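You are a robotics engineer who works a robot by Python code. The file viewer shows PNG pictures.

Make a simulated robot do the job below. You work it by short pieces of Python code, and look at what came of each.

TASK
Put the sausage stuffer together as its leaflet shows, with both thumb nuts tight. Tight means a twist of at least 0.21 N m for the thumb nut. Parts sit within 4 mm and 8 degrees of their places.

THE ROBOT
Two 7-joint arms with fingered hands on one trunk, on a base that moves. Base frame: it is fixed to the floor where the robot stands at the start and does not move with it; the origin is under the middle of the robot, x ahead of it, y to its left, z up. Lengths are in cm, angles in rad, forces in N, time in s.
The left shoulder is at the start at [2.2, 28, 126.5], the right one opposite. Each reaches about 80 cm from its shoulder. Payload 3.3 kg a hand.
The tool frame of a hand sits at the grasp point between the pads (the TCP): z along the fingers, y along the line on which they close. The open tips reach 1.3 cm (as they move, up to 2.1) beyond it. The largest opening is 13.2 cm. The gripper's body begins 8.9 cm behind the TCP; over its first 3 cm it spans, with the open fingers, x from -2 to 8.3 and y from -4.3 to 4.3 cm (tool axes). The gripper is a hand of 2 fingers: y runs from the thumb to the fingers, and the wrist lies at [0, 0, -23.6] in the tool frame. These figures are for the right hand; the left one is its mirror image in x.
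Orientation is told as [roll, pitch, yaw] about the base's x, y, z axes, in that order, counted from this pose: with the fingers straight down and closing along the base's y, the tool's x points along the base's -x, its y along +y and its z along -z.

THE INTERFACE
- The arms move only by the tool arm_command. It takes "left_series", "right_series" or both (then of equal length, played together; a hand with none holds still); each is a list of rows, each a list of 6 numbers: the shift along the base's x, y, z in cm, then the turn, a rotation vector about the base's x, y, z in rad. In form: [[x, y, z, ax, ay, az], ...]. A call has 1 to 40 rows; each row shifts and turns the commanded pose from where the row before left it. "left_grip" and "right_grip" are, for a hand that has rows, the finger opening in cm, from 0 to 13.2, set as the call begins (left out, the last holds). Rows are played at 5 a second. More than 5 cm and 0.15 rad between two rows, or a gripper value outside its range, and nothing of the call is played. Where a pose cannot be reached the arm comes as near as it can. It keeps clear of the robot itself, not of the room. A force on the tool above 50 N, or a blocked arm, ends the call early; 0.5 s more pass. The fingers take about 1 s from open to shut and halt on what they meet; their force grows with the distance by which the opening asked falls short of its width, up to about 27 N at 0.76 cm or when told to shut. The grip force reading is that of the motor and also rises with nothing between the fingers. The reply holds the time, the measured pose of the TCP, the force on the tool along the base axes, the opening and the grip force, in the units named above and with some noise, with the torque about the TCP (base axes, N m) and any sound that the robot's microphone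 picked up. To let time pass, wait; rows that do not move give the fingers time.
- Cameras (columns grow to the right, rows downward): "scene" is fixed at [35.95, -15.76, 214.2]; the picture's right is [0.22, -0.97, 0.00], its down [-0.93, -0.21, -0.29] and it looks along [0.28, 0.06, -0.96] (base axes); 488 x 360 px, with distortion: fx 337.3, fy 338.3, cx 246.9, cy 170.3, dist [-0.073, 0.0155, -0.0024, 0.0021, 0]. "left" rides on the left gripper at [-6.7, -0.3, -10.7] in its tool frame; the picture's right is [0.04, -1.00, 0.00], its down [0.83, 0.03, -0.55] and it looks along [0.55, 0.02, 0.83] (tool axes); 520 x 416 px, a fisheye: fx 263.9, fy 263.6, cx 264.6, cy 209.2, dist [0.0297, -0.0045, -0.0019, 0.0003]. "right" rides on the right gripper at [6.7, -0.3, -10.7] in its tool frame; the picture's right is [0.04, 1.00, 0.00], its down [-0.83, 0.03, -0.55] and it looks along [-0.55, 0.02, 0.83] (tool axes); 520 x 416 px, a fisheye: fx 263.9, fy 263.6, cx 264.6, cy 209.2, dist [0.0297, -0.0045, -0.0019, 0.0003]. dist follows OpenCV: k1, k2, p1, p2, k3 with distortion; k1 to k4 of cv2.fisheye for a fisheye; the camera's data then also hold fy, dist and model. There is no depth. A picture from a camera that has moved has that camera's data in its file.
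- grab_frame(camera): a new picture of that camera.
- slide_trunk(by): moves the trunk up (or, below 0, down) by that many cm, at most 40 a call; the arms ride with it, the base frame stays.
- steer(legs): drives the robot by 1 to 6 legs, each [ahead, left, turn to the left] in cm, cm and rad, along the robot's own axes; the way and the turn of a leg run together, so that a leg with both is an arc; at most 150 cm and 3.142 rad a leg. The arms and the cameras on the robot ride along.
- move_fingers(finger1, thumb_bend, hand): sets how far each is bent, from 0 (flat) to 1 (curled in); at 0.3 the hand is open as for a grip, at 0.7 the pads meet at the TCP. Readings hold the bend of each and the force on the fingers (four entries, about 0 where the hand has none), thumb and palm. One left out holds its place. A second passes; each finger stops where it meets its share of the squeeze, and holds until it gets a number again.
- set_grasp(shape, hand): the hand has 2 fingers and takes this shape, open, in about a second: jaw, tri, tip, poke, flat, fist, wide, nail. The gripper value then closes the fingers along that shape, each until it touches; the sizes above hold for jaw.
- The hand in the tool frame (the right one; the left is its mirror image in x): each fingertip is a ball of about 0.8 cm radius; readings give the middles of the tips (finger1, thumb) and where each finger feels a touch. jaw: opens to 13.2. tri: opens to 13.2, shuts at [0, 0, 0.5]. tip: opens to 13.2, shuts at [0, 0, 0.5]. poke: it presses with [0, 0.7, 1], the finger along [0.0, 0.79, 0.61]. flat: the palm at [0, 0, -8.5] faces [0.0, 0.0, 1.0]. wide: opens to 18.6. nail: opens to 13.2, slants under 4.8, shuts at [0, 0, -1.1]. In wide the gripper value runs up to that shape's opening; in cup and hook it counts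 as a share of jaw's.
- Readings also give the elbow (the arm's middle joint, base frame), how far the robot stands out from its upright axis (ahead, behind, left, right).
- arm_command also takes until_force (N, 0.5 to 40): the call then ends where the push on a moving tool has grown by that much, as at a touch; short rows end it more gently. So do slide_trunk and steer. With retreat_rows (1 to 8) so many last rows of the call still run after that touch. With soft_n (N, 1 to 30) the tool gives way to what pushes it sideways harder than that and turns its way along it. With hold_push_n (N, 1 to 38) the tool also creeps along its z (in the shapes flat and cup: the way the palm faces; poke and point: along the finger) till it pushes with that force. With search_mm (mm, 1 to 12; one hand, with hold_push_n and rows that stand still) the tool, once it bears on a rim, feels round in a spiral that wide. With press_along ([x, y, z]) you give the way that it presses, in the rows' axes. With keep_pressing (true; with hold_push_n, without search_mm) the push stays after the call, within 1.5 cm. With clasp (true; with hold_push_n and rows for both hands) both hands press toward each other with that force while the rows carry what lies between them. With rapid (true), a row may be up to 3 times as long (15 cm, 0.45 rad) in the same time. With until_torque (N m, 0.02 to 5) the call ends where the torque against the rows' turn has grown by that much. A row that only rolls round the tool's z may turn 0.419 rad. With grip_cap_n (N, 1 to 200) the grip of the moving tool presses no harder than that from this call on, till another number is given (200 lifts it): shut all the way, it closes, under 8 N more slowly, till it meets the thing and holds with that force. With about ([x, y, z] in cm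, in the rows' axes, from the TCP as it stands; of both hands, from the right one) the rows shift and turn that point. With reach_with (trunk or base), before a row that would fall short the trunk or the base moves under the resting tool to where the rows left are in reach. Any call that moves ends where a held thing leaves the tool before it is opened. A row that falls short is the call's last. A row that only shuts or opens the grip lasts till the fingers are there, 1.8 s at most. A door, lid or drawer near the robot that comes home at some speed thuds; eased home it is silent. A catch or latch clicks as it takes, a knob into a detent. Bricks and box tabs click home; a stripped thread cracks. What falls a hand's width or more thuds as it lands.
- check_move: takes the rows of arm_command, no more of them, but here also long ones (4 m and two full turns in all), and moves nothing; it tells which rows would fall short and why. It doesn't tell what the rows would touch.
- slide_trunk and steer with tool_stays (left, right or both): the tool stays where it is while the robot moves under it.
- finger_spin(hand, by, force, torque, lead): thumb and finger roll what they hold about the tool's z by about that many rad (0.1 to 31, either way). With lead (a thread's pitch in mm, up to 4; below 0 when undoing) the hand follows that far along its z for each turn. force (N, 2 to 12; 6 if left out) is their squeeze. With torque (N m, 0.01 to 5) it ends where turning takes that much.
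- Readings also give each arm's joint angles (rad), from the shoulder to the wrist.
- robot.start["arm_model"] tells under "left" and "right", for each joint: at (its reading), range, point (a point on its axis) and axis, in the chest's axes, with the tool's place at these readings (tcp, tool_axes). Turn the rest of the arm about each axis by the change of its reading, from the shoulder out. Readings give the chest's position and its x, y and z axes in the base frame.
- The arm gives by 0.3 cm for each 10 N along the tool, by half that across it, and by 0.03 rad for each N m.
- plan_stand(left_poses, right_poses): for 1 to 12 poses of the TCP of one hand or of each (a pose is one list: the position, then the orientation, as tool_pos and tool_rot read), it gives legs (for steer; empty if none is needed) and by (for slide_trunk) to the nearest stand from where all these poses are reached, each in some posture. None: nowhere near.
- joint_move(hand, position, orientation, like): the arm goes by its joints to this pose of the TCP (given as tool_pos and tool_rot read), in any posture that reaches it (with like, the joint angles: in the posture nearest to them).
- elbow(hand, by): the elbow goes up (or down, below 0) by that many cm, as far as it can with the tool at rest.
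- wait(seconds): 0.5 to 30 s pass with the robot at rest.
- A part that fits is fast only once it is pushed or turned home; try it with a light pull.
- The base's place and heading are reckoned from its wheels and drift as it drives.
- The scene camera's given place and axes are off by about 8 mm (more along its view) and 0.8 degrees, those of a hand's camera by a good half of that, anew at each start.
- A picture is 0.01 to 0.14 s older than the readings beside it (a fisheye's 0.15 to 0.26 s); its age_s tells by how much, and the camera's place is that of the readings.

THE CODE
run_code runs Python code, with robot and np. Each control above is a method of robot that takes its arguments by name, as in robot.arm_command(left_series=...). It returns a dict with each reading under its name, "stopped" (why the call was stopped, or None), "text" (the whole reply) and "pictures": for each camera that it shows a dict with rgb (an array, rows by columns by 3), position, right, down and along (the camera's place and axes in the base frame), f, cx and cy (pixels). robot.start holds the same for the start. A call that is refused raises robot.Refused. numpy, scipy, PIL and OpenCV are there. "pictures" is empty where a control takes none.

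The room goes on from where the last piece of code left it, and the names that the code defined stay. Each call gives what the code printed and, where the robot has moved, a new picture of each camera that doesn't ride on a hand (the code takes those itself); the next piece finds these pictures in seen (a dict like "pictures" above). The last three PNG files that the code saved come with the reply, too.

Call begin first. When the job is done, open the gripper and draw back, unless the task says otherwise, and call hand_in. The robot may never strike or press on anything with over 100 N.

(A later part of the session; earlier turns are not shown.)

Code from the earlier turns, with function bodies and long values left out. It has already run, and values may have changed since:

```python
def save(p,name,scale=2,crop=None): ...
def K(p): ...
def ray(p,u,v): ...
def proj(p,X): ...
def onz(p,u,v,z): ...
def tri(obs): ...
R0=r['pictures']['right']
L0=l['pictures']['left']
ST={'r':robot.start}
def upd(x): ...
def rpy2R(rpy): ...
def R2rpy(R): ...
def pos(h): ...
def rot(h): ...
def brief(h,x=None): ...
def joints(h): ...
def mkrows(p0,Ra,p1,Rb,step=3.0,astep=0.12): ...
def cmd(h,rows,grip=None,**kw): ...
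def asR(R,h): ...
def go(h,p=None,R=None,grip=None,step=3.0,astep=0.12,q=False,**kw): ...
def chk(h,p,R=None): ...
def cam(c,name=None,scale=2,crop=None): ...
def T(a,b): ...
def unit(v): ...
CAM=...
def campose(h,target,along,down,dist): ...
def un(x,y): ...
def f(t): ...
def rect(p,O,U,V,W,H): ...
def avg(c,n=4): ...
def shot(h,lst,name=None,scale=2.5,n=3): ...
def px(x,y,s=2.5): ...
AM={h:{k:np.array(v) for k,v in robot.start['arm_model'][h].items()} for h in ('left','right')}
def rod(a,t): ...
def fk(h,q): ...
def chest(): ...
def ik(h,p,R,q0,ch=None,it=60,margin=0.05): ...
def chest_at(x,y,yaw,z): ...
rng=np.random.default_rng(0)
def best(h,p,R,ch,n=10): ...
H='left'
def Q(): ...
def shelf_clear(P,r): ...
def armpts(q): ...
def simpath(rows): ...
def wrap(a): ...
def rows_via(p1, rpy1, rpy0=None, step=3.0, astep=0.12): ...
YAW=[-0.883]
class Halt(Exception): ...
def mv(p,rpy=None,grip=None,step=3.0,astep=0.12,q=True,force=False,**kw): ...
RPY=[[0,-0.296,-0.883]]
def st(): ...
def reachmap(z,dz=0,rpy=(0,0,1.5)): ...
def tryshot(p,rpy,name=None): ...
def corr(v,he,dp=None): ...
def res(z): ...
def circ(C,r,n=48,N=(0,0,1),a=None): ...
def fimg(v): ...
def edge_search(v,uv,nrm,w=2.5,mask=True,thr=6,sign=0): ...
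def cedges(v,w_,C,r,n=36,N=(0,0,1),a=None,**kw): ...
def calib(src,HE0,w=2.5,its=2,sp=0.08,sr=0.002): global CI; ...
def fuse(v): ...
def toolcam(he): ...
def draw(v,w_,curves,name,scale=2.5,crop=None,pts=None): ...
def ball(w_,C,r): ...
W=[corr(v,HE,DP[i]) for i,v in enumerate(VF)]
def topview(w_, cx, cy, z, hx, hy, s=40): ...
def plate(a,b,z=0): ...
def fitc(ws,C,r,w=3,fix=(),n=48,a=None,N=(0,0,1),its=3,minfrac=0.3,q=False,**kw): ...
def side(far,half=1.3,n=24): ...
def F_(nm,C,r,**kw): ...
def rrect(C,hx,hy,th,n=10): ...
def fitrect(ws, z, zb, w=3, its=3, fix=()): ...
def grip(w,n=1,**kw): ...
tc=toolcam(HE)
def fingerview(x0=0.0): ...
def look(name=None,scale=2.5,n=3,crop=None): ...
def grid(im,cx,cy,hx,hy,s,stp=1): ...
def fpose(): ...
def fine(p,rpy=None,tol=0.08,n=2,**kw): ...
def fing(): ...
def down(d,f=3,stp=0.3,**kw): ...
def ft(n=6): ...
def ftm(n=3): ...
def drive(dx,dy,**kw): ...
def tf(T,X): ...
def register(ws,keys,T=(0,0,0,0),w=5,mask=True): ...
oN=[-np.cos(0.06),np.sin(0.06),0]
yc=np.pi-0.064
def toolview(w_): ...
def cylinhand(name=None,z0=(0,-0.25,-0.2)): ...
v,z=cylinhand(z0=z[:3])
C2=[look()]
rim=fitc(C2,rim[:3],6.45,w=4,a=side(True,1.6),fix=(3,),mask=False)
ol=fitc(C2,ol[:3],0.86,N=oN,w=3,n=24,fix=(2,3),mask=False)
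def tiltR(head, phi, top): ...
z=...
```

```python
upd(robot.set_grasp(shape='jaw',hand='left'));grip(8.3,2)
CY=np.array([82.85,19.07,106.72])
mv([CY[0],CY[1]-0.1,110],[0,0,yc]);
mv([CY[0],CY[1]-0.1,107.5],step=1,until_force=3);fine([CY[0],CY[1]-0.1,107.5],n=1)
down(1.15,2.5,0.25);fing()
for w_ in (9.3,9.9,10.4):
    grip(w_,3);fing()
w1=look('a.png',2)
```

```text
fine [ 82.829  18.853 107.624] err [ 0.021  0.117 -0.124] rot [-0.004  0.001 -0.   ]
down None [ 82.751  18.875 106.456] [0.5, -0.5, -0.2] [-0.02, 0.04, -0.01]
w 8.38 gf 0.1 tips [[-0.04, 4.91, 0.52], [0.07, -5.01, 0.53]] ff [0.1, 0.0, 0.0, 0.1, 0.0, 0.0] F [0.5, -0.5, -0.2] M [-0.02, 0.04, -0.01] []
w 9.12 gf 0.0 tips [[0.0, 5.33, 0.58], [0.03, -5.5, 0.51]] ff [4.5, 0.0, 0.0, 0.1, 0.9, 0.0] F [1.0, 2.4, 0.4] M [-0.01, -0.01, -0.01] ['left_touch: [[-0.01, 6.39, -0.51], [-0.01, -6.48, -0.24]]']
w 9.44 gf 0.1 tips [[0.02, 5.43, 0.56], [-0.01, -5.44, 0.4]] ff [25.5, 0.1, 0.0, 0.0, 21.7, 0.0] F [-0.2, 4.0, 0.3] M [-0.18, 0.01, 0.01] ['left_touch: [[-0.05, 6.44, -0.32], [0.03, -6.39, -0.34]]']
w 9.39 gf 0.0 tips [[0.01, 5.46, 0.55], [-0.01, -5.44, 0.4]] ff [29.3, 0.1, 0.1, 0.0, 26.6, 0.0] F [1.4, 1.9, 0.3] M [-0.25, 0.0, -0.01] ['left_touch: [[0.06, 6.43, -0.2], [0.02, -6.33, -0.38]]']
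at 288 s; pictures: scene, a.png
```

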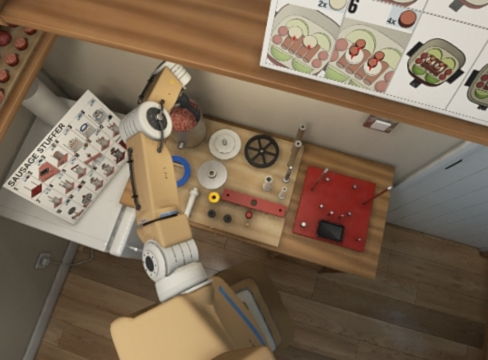

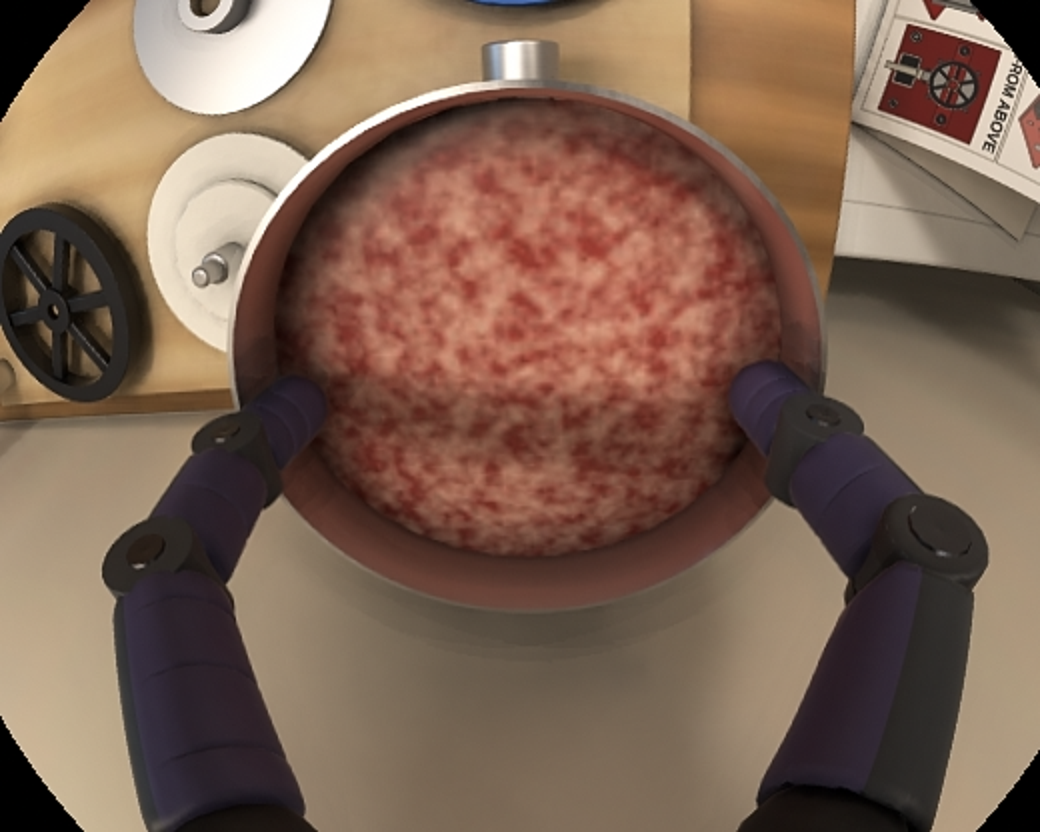

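```python
grip(11.5,3);fing()
def cylinhand(name=None,z0=(0,0,-0.3)):
    w_=look(name,2);v=toolview(w_)
    z=fitc([v],z0,6.61,w=4,fix=(3,),sign=-1,mask=False,a=np.r_[np.linspace(2.0,4.28,30),np.linspace(-0.9,0.9,20)],q=True);return v,z
v,z=cylinhand();print(z)
for k in range(7):
    cmd(H,[[0,0,0.2,0,0,0]]);v,z=cylinhand(z0=z[:3]);x=ST['r']
    a=fpose()[0];print(k,a,'rim in hand',z[:3],'rim z',round(a[2]-z[2],2),x['left_mean force'],x['left_finger forces'],x.get('left_touch'))
    if z[2]>0.3: break
draw(v,v,[circ(z[:3],6.45,90),circ(z[:3],6.61,90)],'a.png',2.5);
```

```text
w 9.77 gf 0.0 tips [[0.03, 5.58, 0.7], [0.03, -5.39, 0.53]] ff [31.8, 0.1, 0.0, 0.0, 28.1, 0.1] F [1.5, 3.9, 2.3] M [-0.22, 0.03, 0.02] ['left_touch: [[0.03, 6.52, -0.16], [-0.09, -6.33, -0.38]]']
[ 0.056  0.103 -0.16   6.61 ]
0 [ 82.816  19.144 106.598] rim in hand [ 0.056  0.148 -0.122] rim z 106.72 [-0.08, 3.54, -2.58] [29.7, 0.0, 0.0, 0.1, 26.4, 0.0] [[0.07, 6.59, -0.18], [-0.02, -6.12, -0.16]]
1 [ 82.792  18.974 106.876] rim in hand [0.054 0.111 0.123] rim z 106.75 [0.64, 1.79, -1.52] [28.8, 0.0, 0.0, 0.0, 26.6, 0.1] [[0.04, 6.53, 0.17], [-0.03, -6.22, 0.29]]
2 [ 82.809  18.963 106.881] rim in hand [0.054 0.1   0.115] rim z 106.77 [-2.03, 1.81, -8.05] [27.5, 0.0, 0.1, 0.1, 26.5, 0.0] [[-0.06, 6.48, 0.26], [0.0, -6.21, 0.43]]
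3 [ 82.846  18.937 107.07 ] rim in hand [0.023 0.083 0.311] rim z 106.76 [-0.18, -0.44, -9.44] [26.3, 0.1, 0.0, 0.1, 27.0, 0.0] [[0.01, 6.53, 0.59], [-0.16, -6.22, 0.51]]
at 301 s; pictures: scene, a.png
```

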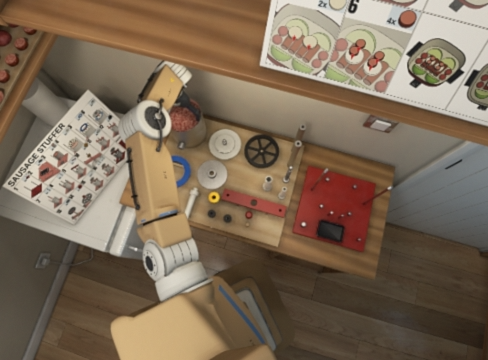

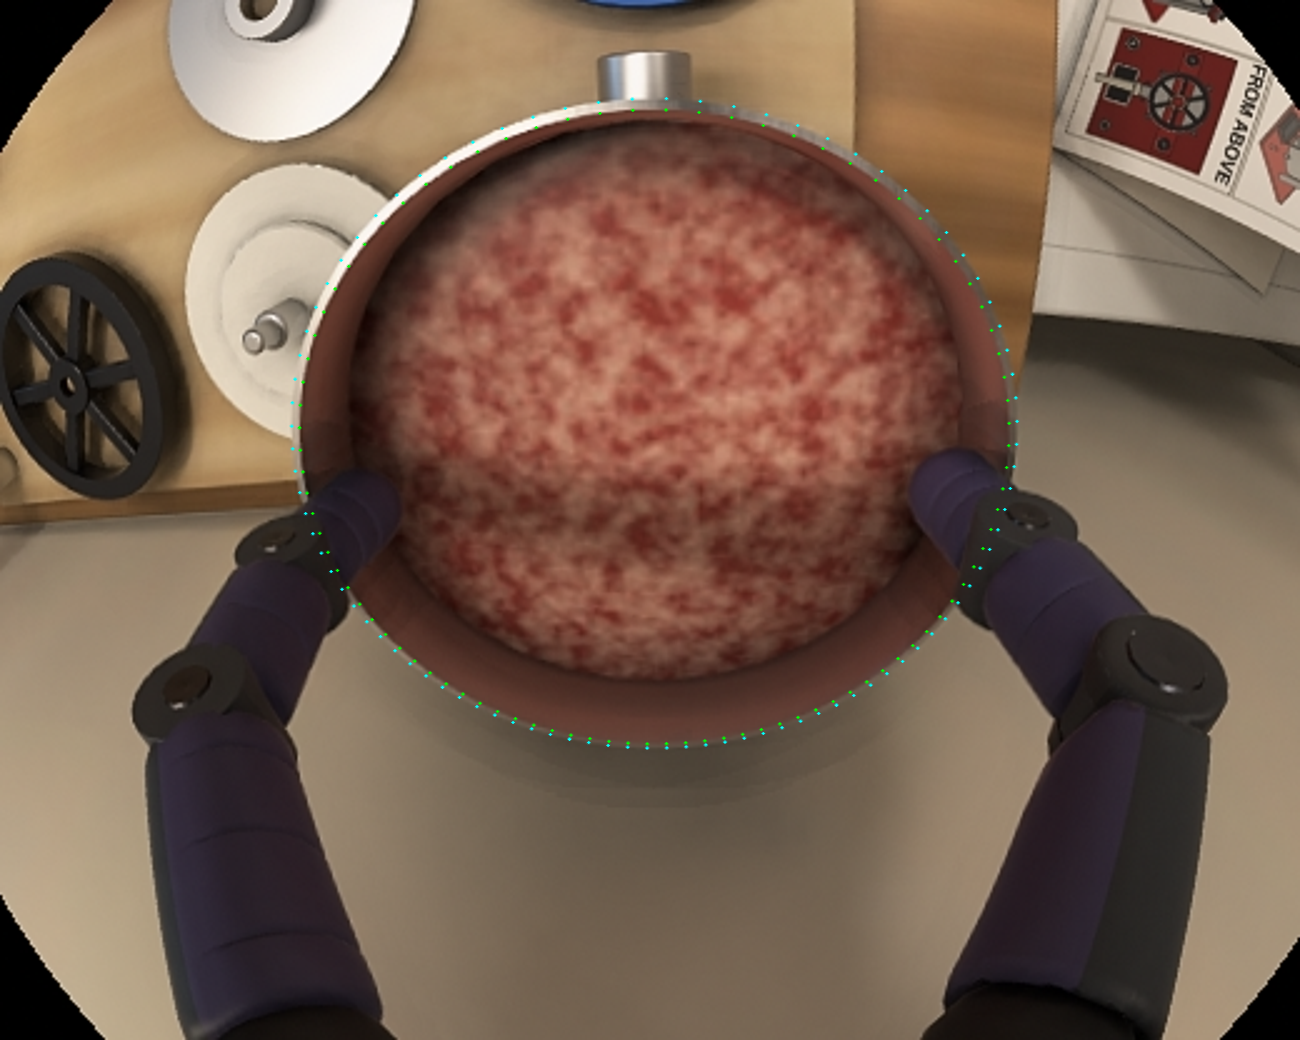

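```python
cmd(H,[[0,0,-0.25,0,0,0]]);grip(8.0,2);mv([82.83,19,109.5],step=1)
grip(2.6,2)
pr=CY+6.53*np.array([np.sin(-0.064),-np.cos(0.064),0]);print(pr)
mv([pr[0],pr[1],109.5]);st();fine([pr[0],pr[1],109.5],n=1)
mv([pr[0],pr[1],106.4],step=0.6,until_force=3);print(fpose()[0]);fing()
grip(0,3,grip_cap_n=200);fing();look('a.png',2)
for k in range(8):
    cmd(H,[[0,0,0.15,0,0,0]]);x=upd(robot.wait(seconds=0.8))
    print(k,fpose()[0],x['left_mean force'],x['left_finger forces'],x.get('left_touch'))
    if pos(H)[2]>107.0: break
look('b.png',2);
```

```text
[ 82.432  12.553 106.72 ]
left t 308.7 pos [82.32, 12.49, 109.51] rot [0.0, 0.001, 3.071] F [-0.1, -0.2, -0.4] M [0.01, 0.0, -0.03] w 2.61 gf 0.0 stop: None
left q [-0.52, 1.852, -0.084, 1.098, -1.103, 0.49, 0.525] elbow [61.44, 14.05, 145.98] chest [13.31, -14.87, 140.57]
shelf 6.3
fine [ 82.459  12.598 109.547] err [-0.027 -0.045 -0.047] rot [ 0.004 -0.002 -0.003]
[ 82.311  12.434 106.354]
w 2.61 gf 0.0 tips [[0.04, 2.04, 0.52], [-0.01, -2.26, 0.55]] ff [0.1, 0.0, 0.0, 0.0, 0.0, 0.0] F [-0.4, -0.4, 0.0] M [0.03, -0.01, -0.01] []
w 0.11 gf 26.8 tips [[0.06, 0.68, 0.41], [0.01, -0.6, 0.36]] ff [23.1, 0.0, 0.1, 0.0, 22.2, 0.0] F [-0.6, -1.2, 0.0] M [-0.06, 0.05, -0.06] ['left_touch: [[0.05, 0.13, 0.45], [0.03, -0.1, 0.33]]']
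0 [ 82.38   12.435 106.221] [-0.54, -1.4, -4.17] [22.7, 0.0, 0.0, 0.0, 21.7, 0.1] [[0.12, 0.14, 0.5], [-0.08, -0.12, 0.29]]
1 [ 82.387  12.5   106.16 ] [0.33, -1.27, -6.35] [22.4, 0.0, 0.0, 0.0, 21.6, 0.0] [[0.12, 0.18, 0.51], [-0.01, -0.15, 0.3]]
2 [ 82.482  12.597 106.335] [-0.15, -0.01, -8.8] [21.7, 0.0, 0.1, 0.0, 22.1, 0.0] [[0.12, 0.2, 0.47], [-0.14, -0.05, 0.24]]
3 [ 82.465  12.599 106.363] [-0.09, 0.74, -9.38] [21.5, 0.0, 0.0, 0.0, 22.2, 0.0] [[0.08, 0.14, 0.5], [-0.15, -0.15, 0.34]]
4 [ 82.551  12.584 106.521] [-0.29, 2.73, -14.91] [20.4, 0.0, 0.0, 0.0, 23.2, 0.0] [[0.06, 0.12, 0.58], [-0.08, -0.15, 0.26]]
5 [ 82.512  12.587 106.727] [0.32, 2.69, -15.27] [20.1, 0.1, 0.1, 0.1, 23.3, 0.0] [[0.15, 0.07, 0.43], [-0.08, -0.16, 0.27]]
6 [ 82.573  12.566 106.712] [0.15, 3.22, -15.35] [20.0, 0.1, 0.1, 0.0, 23.5, 0.0] [[0.17, 0.07, 0.46], [-0.01, -0.27, 0.29]]
7 [ 82.415  12.573 106.976] [0.15, 2.88, -15.43] [20.0, 0.0, 0.1, 0.1, 23.4, 0.0] [[0.07, 0.01, 0.49], [0.05, -0.23, 0.31]]
at 325 s; pictures: scene, a.png, b.png
```

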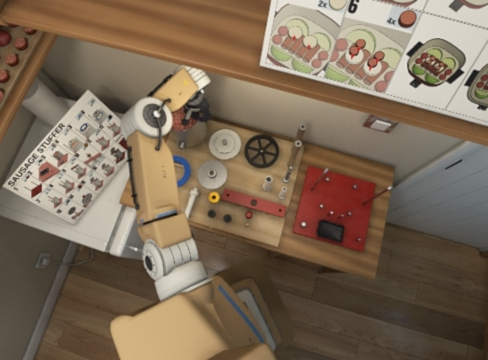

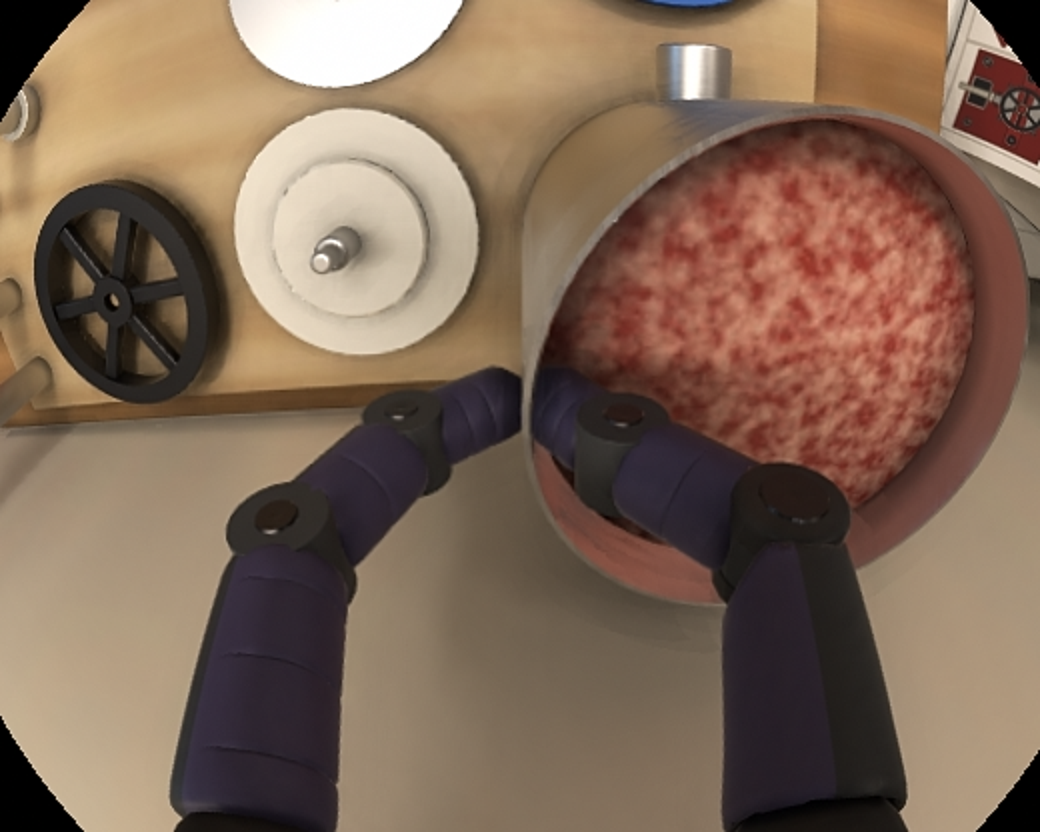

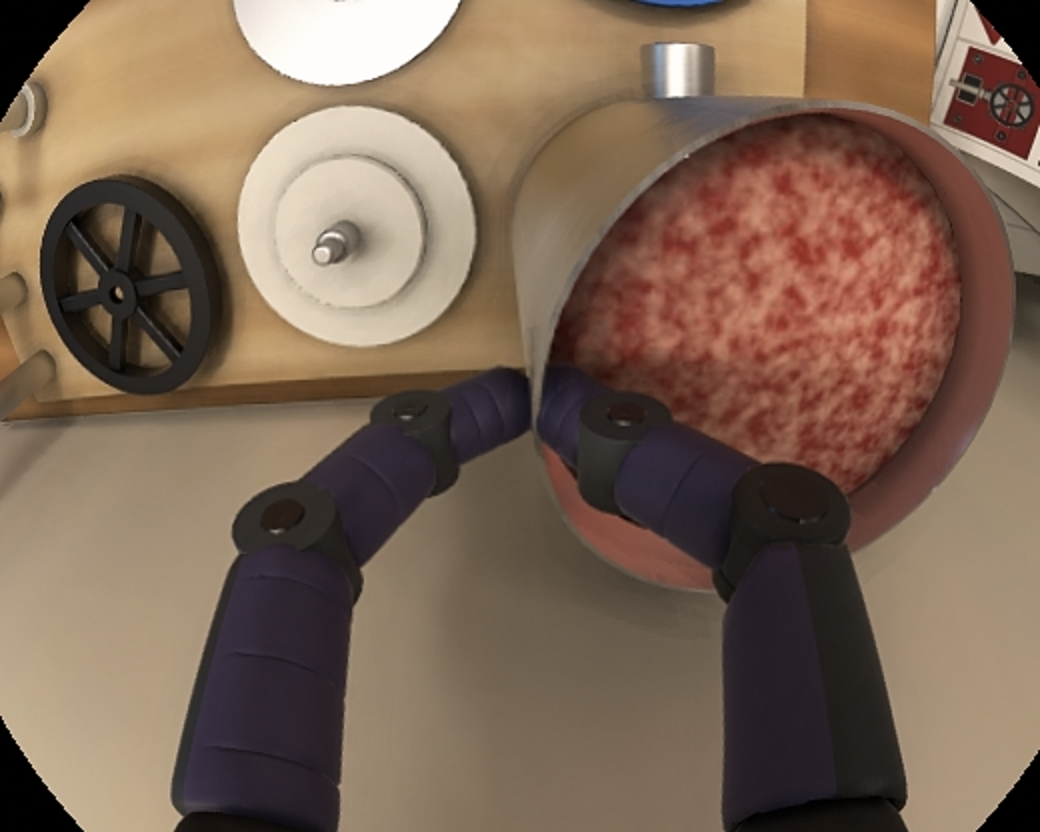

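```python
for k in range(12):
    cmd(H,[[0,0,-0.12,0,0,0]]);x=upd(robot.wait(seconds=0.5))
    if x['left_mean force'][2]>-2: break
print(k,fpose()[0],x['left_mean force'])
pp=cam('left')
grip(2.6,2);fing();mv(pos(H)+[0,0,4],step=1)
def onx(u,v,x0):
    o,d=ray(tc,*px(u,v,2));return (o+d*(x0-o[0])/d[0]).round(2)
for x0 in (-0.9,-1.1):
    print(x0,'f hub',onx(405,411,x0),'f kn',onx(283,516,x0-.15),'t hub',onx(622,415,x0),'t kn',onx(795,495,x0-.3))
print('hub edges',onx(370,418,-1),onx(441,402,-1),onx(580,420,-1),onx(669,420,-1),'kn',onx(233,540,-1.1),onx(732,505,-1.3),onx(851,520,-1.3))
print('far side of hubs',onx(440,490,1.0),onx(600,510,1.1))
mv([76,17,111.5],grip=13.2);C2=[look()];mv([69,19,111.5]);C2.append(look('a.png',2));st()
rim=fitc(C2,rim[:3],6.45,w=8,a=side(True,1.6),fix=(3,))
ol=fitc(C2,[74.44,rim[1]+0.5,94.776],0.86,N=oN,w=3,n=24,fix=(2,3))
```

```text
10 [ 82.362  12.298 106.32 ] [-1.17, -4.75, -0.11]
w 2.65 gf 0.1 tips [[0.01, 2.12, 0.49], [0.02, -2.14, 0.51]] ff [0.0, 0.0, 0.0, 0.0, 0.0, 0.1] F [0.1, -0.1, -1.0] M [0.01, 0.01, 0.0] []
-0.9 f hub [-0.9   2.23 -1.13] f kn [-1.05  3.53 -4.14] t hub [-0.9  -1.75 -1.52] t kn [-1.2  -3.87 -4.22]
-1.1 f hub [-1.1   2.14 -1.45] f kn [-1.25  3.37 -4.35] t hub [-1.1  -1.69 -1.83] t kn [-1.4  -3.72 -4.43]
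hub edges [-1.    2.82 -1.48] [-1.    1.55 -1.02] [-1.   -0.97 -1.79] [-1.   -2.52 -1.89] kn [-1.1   4.12 -4.72] [-1.3  -2.8  -4.42] [-1.3  -4.44 -4.92]
far side of hubs [ 1.    1.81 -1.2 ] [ 1.1  -1.4  -1.83]
left t 342.5 pos [69.07, 18.81, 111.52] rot [-0.001, -0.001, 3.078] F [0.4, 0.7, -0.1] M [0.02, -0.02, -0.05] w 13.08 gf 0.0 stop: None
left q [0.62, 2.152, -1.262, 1.826, -0.925, 0.316, 0.686] elbow [51.52, 23.29, 152.18] chest [13.31, -14.95, 140.7]
shelf 7.4
[ 82.838  18.699 106.803   6.45 ] views 2 pts 39 mad 0.19
[74.455 19.107 94.776  0.86 ] views 2 pts 36 mad 0.21
at 343 s; pictures: scene, a.png
```

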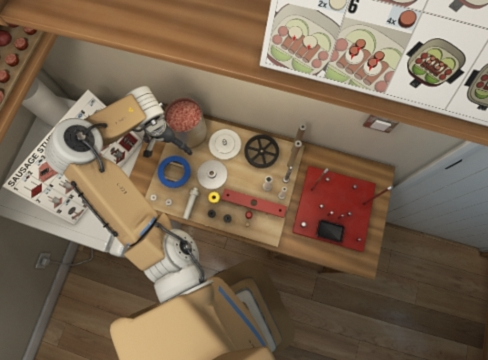

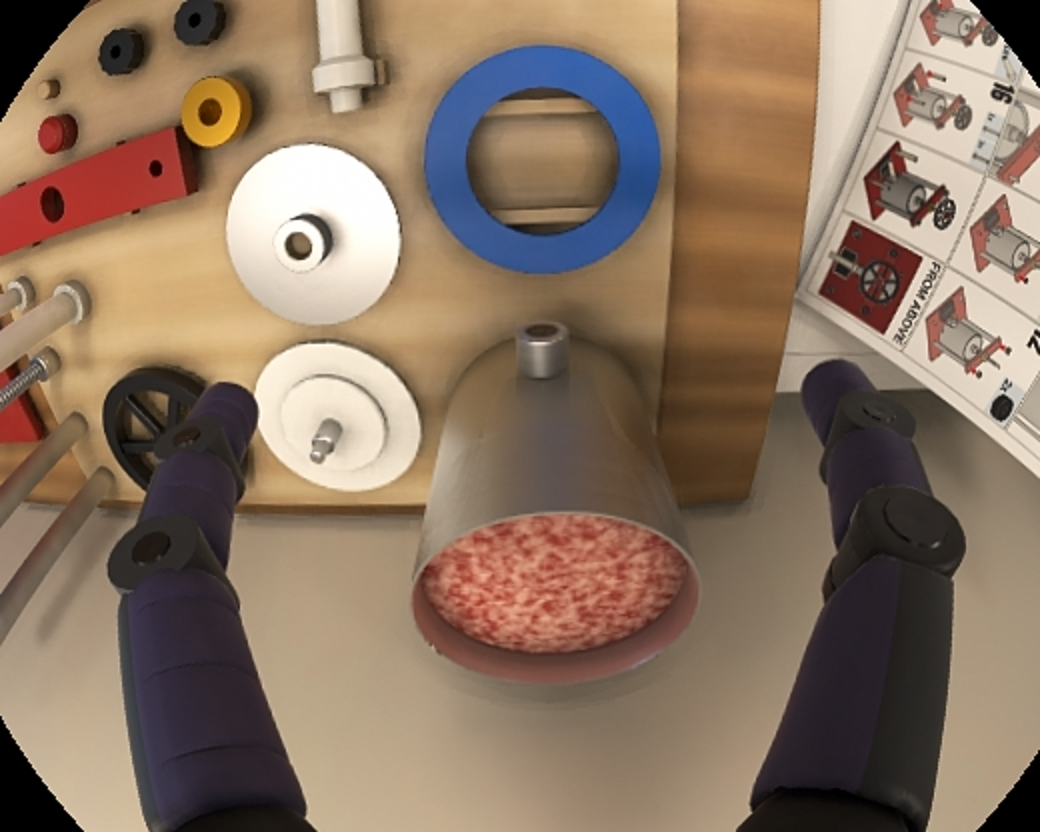

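```python
CY=np.array([82.84,18.70,106.75]);CTH=-0.049
def Rl(phi,head): return rpy2R([0,-phi,head])
def Rr(phi,head): return rpy2R([0,phi,head+np.pi])
phi=1.08
def pinch_targets(C,th,depth=0.85):
    lat=np.array([-np.sin(th),np.cos(th),0]);out={}
    for h,sg,R in (('left',1,Rl(phi,th)),('right',-1,Rr(phi,th))):
        out[h]=(np.array(C)+sg*6.53*lat-[0,0,depth]-0.4*R[:,2],R)
    return out
TG=pinch_targets(CY,CTH)
print(TG['right'][1]@CAM['right'][0],TG['left'][1]@CAM['left'][0])
def best2(h,p,R,ch,n=14):
    lo,hi=AM[h]['range'].T; out=[]
    for k in range(n):
        q0=np.array([rng.uniform(1,2.6),rng.uniform(-0.2,0.8),rng.uniform(-2.3,-1),rng.uniform(0.8,1.8),rng.uniform(-1.2,0),rng.uniform(-0.8,0.8),rng.uniform(-2.5,2.5)])
        q,e,P=ik(h,p,R,q0,ch,it=40)
        if e<3e-3: out.append((np.minimum(q-lo,hi-q).min(),q,P[3]))
    return max(out,key=lambda t:t[0]) if out else None
for stn in ((28,-3.5,0.45),(30,-2,0.35),(26,-4,0.55)):
    for z in (122,132):
        for h in TG:
            b=best2(h,*TG[h],chest_at(*stn,z))
            print(stn,z,h,'none' if b is None else f'm{b[0]:.2f} {b[1].round(2)} el{b[2].round(0)}')
print(robot.plan_stand(left_poses=[list(map(float,TG['left'][0]))+list(map(float,R2rpy(TG['left'][1])))],right_poses=[list(map(float,TG['right'][0]))+list(map(float,R2rpy(TG['right'][1])))])['text'])
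```

```text
[-6.257  0.607 10.952] [-6.286  0.008 10.952]
(28, -3.5, 0.45) 122 left m0.51 [ 1.81  0.25 -2.    1.51 -0.41 -0.49 -2.49] el[ 41.  39. 128.]
(28, -3.5, 0.45) 122 right m0.05 [ 1.22 -0.01 -1.38  1.47  0.25 -1.96  2.9 ] el[ 66. -13. 113.]
(28, -3.5, 0.45) 132 left m0.31 [ 0.96  0.25 -1.08  1.38 -0.33 -0.71  2.7 ] el[ 38.  38. 117.]
(28, -3.5, 0.45) 132 right m0.19 [ 1.13 -0.11 -1.78  1.18  1.04 -1.81  2.5 ] el[ 63. -11. 120.]
(30, -2, 0.35) 122 left m0.52 [ 1.89  0.38 -2.05  1.77 -0.48 -0.65 -2.34] el[ 45.  42. 130.]
(30, -2, 0.35) 122 right m0.06 [ 1.2  -0.09 -1.38  1.47  0.18 -1.94  2.94] el[ 65. -13. 112.]
(30, -2, 0.35) 132 left m0.58 [ 0.56  0.18 -0.59  1.65 -0.27 -0.94  2.2 ] el[ 38.  35. 109.]
(30, -2, 0.35) 132 right m0.11 [ 1.08 -0.27 -1.14  1.03 -1.35 -1.79 -1.97] el[ 62.  -9. 120.]
(26, -4, 0.55) 122 left m0.39 [ 1.12 -0.01 -0.8   1.16 -0.62 -0.75  2.61] el[ 38.  34. 111.]
(26, -4, 0.55) 122 right none
(26, -4, 0.55) 132 left m0.41 [ 1.04  0.03 -1.08  1.05 -0.33 -0.54  2.6 ] el[ 36.  33. 118.]
(26, -4, 0.55) 132 right m0.09 [ 1.18 -0.05 -1.89  1.13  1.37 -1.91  2.28] el[ 63.  -9. 120.]
legs: [[0.0, 22.5, 0.0], [0.0, 0.0, 1.571]]
by: 0.0
at 343 s; pictures: scene
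```

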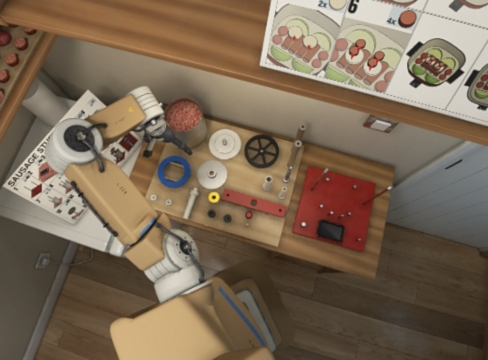

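```python
for hd,D in ((0.35,56),(0.35,60),(0.35,63)):
    TG=pinch_targets(CY,hd);stn=(CY[0]-D*np.cos(hd),CY[1]-D*np.sin(hd),hd)
    for z in (120,127,134):
        for h in TG:
            q0=np.array([2.0,0.2,-2.0,1.5,-0.8,-0.4,-2.0])
            q,e,P_=ik(h,*TG[h],q0,chest_at(*stn,z),it=80)
            print(np.round(stn,2),z,h,round(e,3),q.round(2),P_[3].round(0))
# fridge corner and cabinet panel from calibrated views
print(tri([(R0,758/2,160/2),(L0,397/2,157/2)]))
save(W[14],'a.png',2)
```

```text
[30.24 -0.5   0.35] 120 left 0.0 [ 1.98 -0.05 -1.95  1.68 -1.32 -0.7  -1.37] [ 50.  32. 131.]
[30.24 -0.5   0.35] 120 right 0.0 [ 1.98 -0.04 -1.95  1.7  -1.32 -0.71 -1.37] [ 66. -13. 131.]
[30.24 -0.5   0.35] 127 left 0.0 [ 1.8  -0.07 -2.03  1.63 -1.26 -0.86 -1.38] [ 51.  32. 132.]
[30.24 -0.5   0.35] 127 right 0.0 [ 1.8  -0.06 -2.03  1.64 -1.26 -0.87 -1.38] [ 67. -12. 133.]
[30.24 -0.5   0.35] 134 left 0.0 [ 1.62 -0.09 -2.11  1.52 -1.1  -1.   -1.49] [ 52.  32. 134.]
[30.24 -0.5   0.35] 134 right 0.0 [ 1.62 -0.08 -2.11  1.53 -1.1  -1.   -1.49] [ 68. -11. 134.]
[26.48 -1.87  0.35] 120 left 0.0 [ 1.95 -0.03 -1.99  1.51 -1.14 -0.67 -1.6 ] [ 46.  32. 130.]
[26.48 -1.87  0.35] 120 right 0.0 [ 1.95 -0.02 -1.99  1.52 -1.13 -0.68 -1.6 ] [ 63. -15. 130.]
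[26.48 -1.87  0.35] 127 left 0.0 [ 1.79 -0.05 -2.06  1.47 -1.04 -0.81 -1.63] [ 47.  31. 132.]
[26.48 -1.87  0.35] 127 right 0.0 [ 1.79 -0.04 -2.06  1.48 -1.04 -0.81 -1.63] [ 64. -14. 132.]
[26.48 -1.87  0.35] 134 left 0.0 [ 1.63 -0.08 -2.16  1.37 -0.87 -0.9  -1.72] [ 48.  31. 134.]
[26.48 -1.87  0.35] 134 right 0.0 [ 1.63 -0.07 -2.16  1.38 -0.86 -0.91 -1.72] [ 64. -13. 134.]
[23.66 -2.9   0.35] 120 left 0.0 [ 1.93 -0.04 -2.02  1.37 -1.01 -0.63 -1.75] [ 44.  30. 129.]
[23.66 -2.9   0.35] 120 right 0.0 [ 1.93 -0.03 -2.02  1.38 -1.01 -0.63 -1.75] [ 60. -16. 129.]
[23.66 -2.9   0.35] 127 left 0.0 [ 1.77 -0.06 -2.09  1.33 -0.9  -0.74 -1.78] [ 45.  30. 132.]
[23.66 -2.9   0.35] 127 right 0.0 [ 1.77 -0.05 -2.09  1.34 -0.9  -0.75 -1.78] [ 61. -15. 132.]
[23.66 -2.9   0.35] 134 left 0.0 [ 1.61 -0.09 -2.18  1.22 -0.74 -0.82 -1.86] [ 45.  30. 134.]
[23.66 -2.9   0.35] 134 right 0.0 [ 1.61 -0.08 -2.18  1.23 -0.73 -0.82 -1.86] [ 61. -14. 134.]
(array([32.91, 31.41, 10.25]), [1.06, 1.06])
at 343 s; pictures: a.png
```

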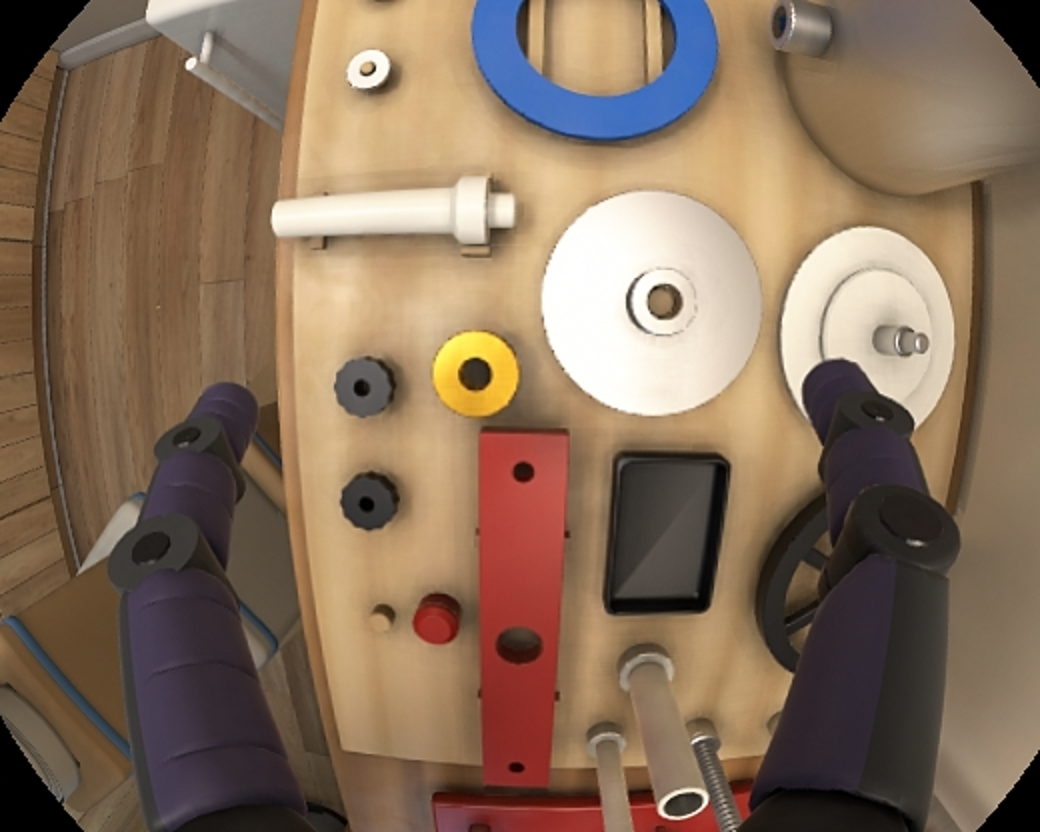

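```python
mv([76,18.6,111],[0,0,np.pi-0.25])
upd(robot.set_grasp(shape='wide',hand='left'));grip(15.5,1)
mv([CY[0],CY[1]-0.15,110]);mv([CY[0],CY[1]-0.15,105.8],step=1,until_force=4);fine([CY[0],CY[1]-0.15,105.8],n=1)
grip(11.5,4,grip_cap_n=200);fing()
cmd(H,[[0,0,0.25,0,0,0]]);fing()
cmd(H,[[0,0,0,0,0,0.025]]*16);RPY[0]=[0,0,np.pi+0.15];YAW[0]=np.pi+0.15;fing()
cmd(H,[[0,0,-0.25,0,0,0]]);grip(15.2,2);fing();st()
mv(pos(H)+[0,0,5],step=1.2);upd(robot.set_grasp(shape='jaw',hand='left'))
mv([76,17,111.5]);C2=[look('a.png',2)];mv([69,14,111.5]);C2.append(look())
rim=fitc(C2,rim[:3],6.45,w=8,a=side(True,1.6),fix=(3,))
oN=[-np.cos(0.35),-np.sin(0.35),0]
ol=fitc(C2[1:],rim[:3]+8.4*np.array(oN)-[0,0,12.0],0.86,N=oN,w=5,n=24,fix=(2,3))
print('dir',np.arctan2(-(ol[1]-rim[1]),-(ol[0]-rim[0])),np.linalg.norm(ol[:2]-rim[:2]))
draw(C2[1],C2[1],[circ(ol[:3],ol[3],30,N=oN),circ(ol[:3],1.4,30,N=oN),circ(rim[:3],6.45,90)],'b.png',4,(190,130,380,360));
```

```text
fine [ 82.845  18.605 105.765] err [-0.005 -0.055  0.035] rot [-0. -0. -0.]
w 12.62 gf 26.9 tips [[0.02, 7.0, 0.52], [0.11, -7.53, 0.41]] ff [30.6, 0.1, 0.1, 0.1, 33.0, 0.0] F [0.9, 1.7, 0.8] M [0.06, 0.01, 0.04] ['left_touch: [[0.04, 6.53, -0.3], [-0.05, -6.83, -0.93]]']
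w 12.62 gf 27.2 tips [[0.02, 7.0, 0.52], [0.11, -7.53, 0.41]] ff [31.1, 0.0, 0.1, 0.0, 33.0, 0.0] F [0.2, 2.3, -2.5] M [0.08, -0.02, 0.06] ['left_touch: [[0.02, 6.52, -0.39], [0.0, -6.79, -1.04]]']
w 12.63 gf 26.7 tips [[0.01, 7.1, 0.45], [0.02, -7.41, 0.37]] ff [32.0, 0.0, 0.1, 0.0, 32.3, 0.0] F [1.0, 0.5, -5.1] M [0.32, 0.07, -0.35] ['left_touch: [[-0.06, 6.58, -0.31], [0.02, -6.81, -0.97]]']
w 15.36 gf 0.0 tips [[-0.01, 8.4, -0.06], [-0.02, -8.36, -0.05]] ff [0.0, 0.0, 0.0, 0.0, 0.0, 0.0] F [0.1, 0.4, -0.9] M [0.0, 0.0, -0.02] []
left t 357.8 pos [82.81, 18.52, 105.7] rot [0.006, 0.003, -2.995] F [0.1, 0.4, -0.9] M [0.0, 0.0, -0.02] w 15.36 gf 0.0 stop: None
left q [-0.785, 1.792, -0.065, 0.88, -0.922, 0.642, 0.651] elbow [61.92, 14.33, 143.15] chest [13.32, -14.94, 140.67]
shelf 9.1
[ 82.928  18.604 106.756   6.45 ] views 2 pts 32 mad 0.25
[74.982 15.868 94.756  0.86 ] views 1 pts 24 mad 0.12
dir 0.3316654985701141 8.404028887562301
at 363 s; pictures: scene, a.png, b.png
```

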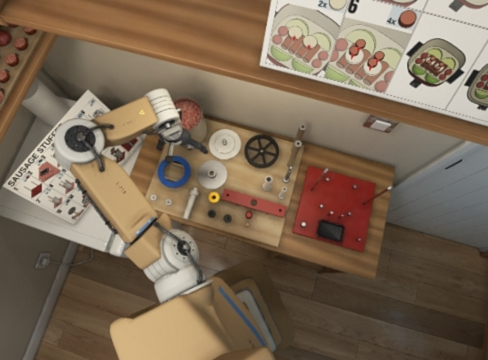

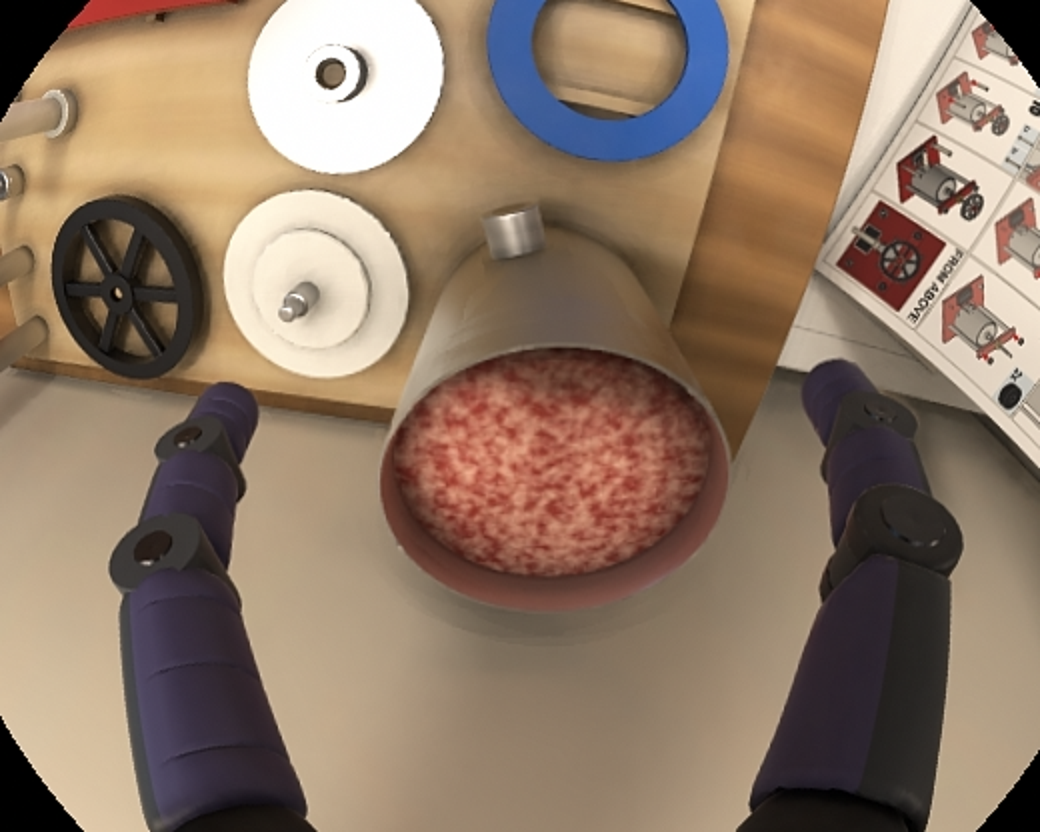

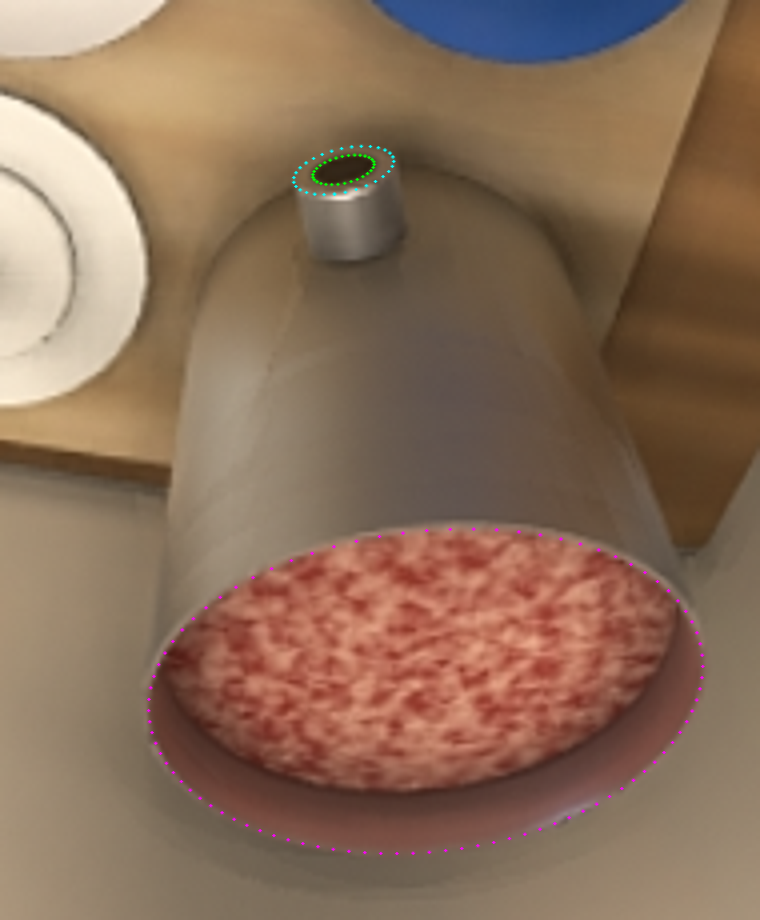

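```python
CY=np.array([82.93,18.60,106.756]);CTH=0.332
mv([63,8,111],[0,0,3.1])
drive(-24,6)
th=ST['r']['robot x, y, heading'][2]
x=upd(robot.steer(legs=[[0,0,CTH-th]]));print(x['stopped'],x['robot x, y, heading']);st()
def rob(a,b,z):
    X,Y,th=ST['r']['robot x, y, heading'];return np.array([X+a*np.cos(th)-b*np.sin(th),Y+a*np.sin(th)+b*np.cos(th),z])
def hd(): return ST['r']['robot x, y, heading'][2]
YAW[0]=3.1+(hd()-th);RPY[0]=[0,0,YAW[0]];print(YAW,ST['r']['left_tool_rot'])
mv(rob(33,42,112),[0,0,hd()+2.8]);st()
mv(rob(42,22,118),[0,0,hd()+1.4]);st()
mv(rob(46,18,122),[0,-0.5,hd()+0.2]);st()
```

```text
drive None [-11.68, -8.2, -0.88]
None [-11.18, -8.24, 0.309]
left t 371.0 pos [-14.11, 46.52, 110.95] rot [0.004, 0.002, -1.991] F [-0.3, 0.3, -0.6] M [-0.02, -0.01, 0.06] w 13.14 gf 0.1 stop: None
left q [0.731, 2.054, -1.084, 2.274, -1.119, 0.087, 1.178] elbow [-32.67, 42.63, 149.83] chest [-11.25, -8.21, 140.65]
shelf 74.0
[4.289] [0.004, 0.002, -1.991]
left t 374.3 pos [7.27, 41.83, 111.89] rot [0.0, -0.002, 3.11] F [-0.3, 0.0, 0.4] M [0.0, 0.01, 0.02] w 13.14 gf 0.0 stop: None
left q [-0.764, 2.222, 0.433, 2.002, -0.988, 0.236, 0.545] elbow [-10.61, 45.01, 152.65] chest [-11.05, -8.2, 140.78]
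shelf 53.7
Traceback (most recent call last):
  File "code58", line 12, in <module>
    mv(rob(42,22,118),[0,0,hd()+1.4]);st()
    ~~^^^^^^^^^^^^^^^^^^^^^^^^^^^^^^^
  File "code21", line 31, in mv
    if 'every row is in reach' not in t_: raise Halt(t_)
                                          ^^^^^^^^^^^^^^
Halt: left hand would fall short: row 10, 11, 12 (row 10: joint 1, 2 at its end (1 is at the shoulder); short by 1.7 cm and 0.087 rad; another posture of the arm reaches the last pose; with reach_with the robot looks for a place from which the rows are in reach)
left fingertips at the last pose, as now bent (base frame): [[15.1, 24.5, 117.6], [29.8, 26.5, 117.7]]
at 374 s; pictures: scene
```

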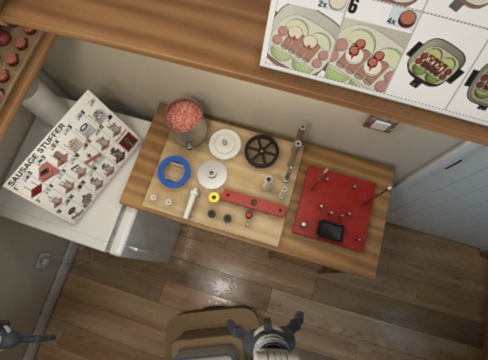

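```python
def jmove(h,p,R,like):
    R=asR(R,h);q,e,P_=ik(h,p,R,like,it=80);print('like',q.round(2),round(e,3),P_[3].round(0))
    x=upd(robot.joint_move(hand=h,position=[float(v) for v in p],orientation=[float(v) for v in R2rpy(R)],like=[float(v) for v in q]));brief(h);joints(h);return x
jmove('left',rob(40,24,118),[0,-0.3,hd()],[2.2,0.4,-2.0,1.8,-1.2,0.3,-1.6])
upd(robot.slide_trunk(by=-10))
go('right',rob(40,-24,116),[0,0,hd()+1.5]);joints('right')
go('right',rob(42,-22,116),[0,0.3,hd()+3.0]);joints('right')
go('right',rob(50,-12,116),Rr(phi,hd()));joints('right')
go('left',rob(50,12,116),Rl(phi,hd()));joints('left')
```

```text
like [ 2.14  0.57 -2.08  2.11 -1.15  0.02 -1.65] 0.0 [ -1.  39. 154.]
left t 379.2 pos [19.67, 26.62, 118.11] rot [0.0, -0.299, 0.304] F [0.2, -0.5, -0.3] M [-0.01, -0.01, 0.01] w 13.14 gf 0.1 stop: None
left q [2.173, 0.572, -2.1, 2.142, -1.133, 0.023, -1.639] elbow [-1.07, 38.69, 154.35] chest [-10.87, -8.32, 140.66]
right t 384.2 pos [34.08, -18.99, 116.1] rot [0.007, 0.006, 1.811] F [-0.8, -0.4, 0.0] M [0.0, 0.0, 0.0] w 13.21 gf 0.0 stop: None
right q [2.398, 0.375, -2.262, 1.717, -1.141, 0.696, -0.279] elbow [20.89, -36.48, 149.82] chest [-10.74, -8.08, 130.66]
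right t 387.5 pos [35.66, -16.62, 115.99] rot [-0.006, 0.296, -2.978] F [0.0, -0.6, -0.9] M [-0.01, 0.01, 0.03] w 13.21 gf 0.0 stop: None
right q [2.436, 0.403, -2.185, 1.974, -1.073, 0.33, -1.515] elbow [20.26, -37.6, 150.63] chest [-10.75, -8.08, 130.63]
right t 390.3 pos [40.03, -4.57, 116.07] rot [0.004, 1.081, -2.831] F [0.2, 0.1, -0.1] M [0.04, 0.01, -0.04] w 13.21 gf 0.0 stop: None
right q [2.276, -0.113, -2.257, 2.117, -1.213, -0.649, -0.897] elbow [19.76, -22.15, 147.74] chest [-10.75, -8.11, 130.75]
left t 392.1 pos [32.95, 18.26, 116.11] rot [-0.001, -1.077, 0.314] F [-0.4, -0.5, 0.0] M [0.0, 0.02, -0.01] w 13.14 gf 0.1 stop: None
left q [2.222, -0.066, -2.185, 2.107, -1.299, -0.665, -0.92] elbow [6.56, 22.3, 147.04] chest [-10.8, -8.27, 130.67]
at 392 s; pictures: scene
```

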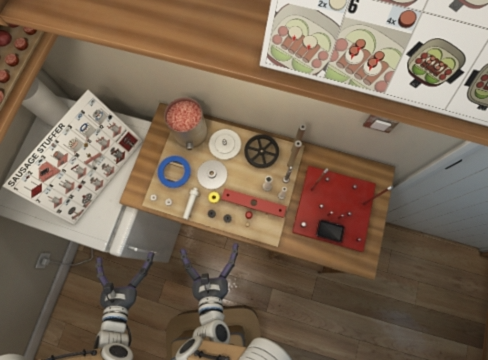

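```python
def rows2(tl,tr,step=2.5,astep=0.1):
    a=mkrows(pos('left'),rot('left'),*tl,step,astep);b=mkrows(pos('right'),rot('right'),*tr,step,astep);n=max(len(a),len(b))
    f=lambda r_:[[float(v) for v in np.sum(r_,0)/n]]*n
    return f(a),f(b)
def cmd2(a,b,gl=None,gr=None,**kw):
    k=dict(left_series=[[float(v) for v in r_] for r_ in a],right_series=[[float(v) for v in r_] for r_ in b])
    if gl is not None: k['left_grip']=float(gl)
    if gr is not None: k['right_grip']=float(gr)
    x=upd(robot.arm_command(**k,**kw))
    if x['stopped'] or 'out of reach' in x['text']: print('!!',x['stopped'],[l_ for l_ in x['text'].split('\n') if 'reach' in l_])
    return x
def go2(tl,tr,gl=None,gr=None,step=2.5,check=True,**kw):
    a,b=rows2(tl,tr,step)
    if check:
        t_=robot.check_move(left_series=a,right_series=b)['text']
        if 'fall short' in t_: raise Halt(t_)
    return cmd2(a,b,gl,gr,**kw)
def st2():
    for h in ('left','right'): brief(h);joints(h)
Z6=[[0]*6]
cmd2(Z6,Z6,2.6,2.6)
TG=pinch_targets(rob(62,0,114),hd())
go2(TG['left'],TG['right']);st2();print(np.linalg.norm(pos('left')-pos('right')))
cam('left','a.png',1.5);cam('right','b.png',1.5);
```

```text
left t 397.1 pos [45.7, 16.51, 113.43] rot [0.002, -1.083, 0.304] F [-1.2, -0.2, 0.1] M [-0.02, 0.0, 0.0] w 2.38 gf 0.0 stop: None
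left q [1.951, -0.101, -2.178, 1.422, -0.953, -0.63, -1.597] elbow [9.77, 22.43, 139.77] chest [-10.57, -8.16, 130.82]
right t 397.1 pos [49.49, 4.13, 113.23] rot [0.006, 1.077, -2.834] F [0.1, 0.0, 0.0] M [-0.01, 0.0, -0.05] w 2.59 gf 0.0 stop: None
right q [1.957, -0.113, -2.197, 1.424, -0.951, -0.618, -1.573] elbow [23.4, -21.02, 140.01] chest [-10.57, -8.16, 130.82]
12.94868719214423
at 397 s; pictures: scene, a.png, b.png
```

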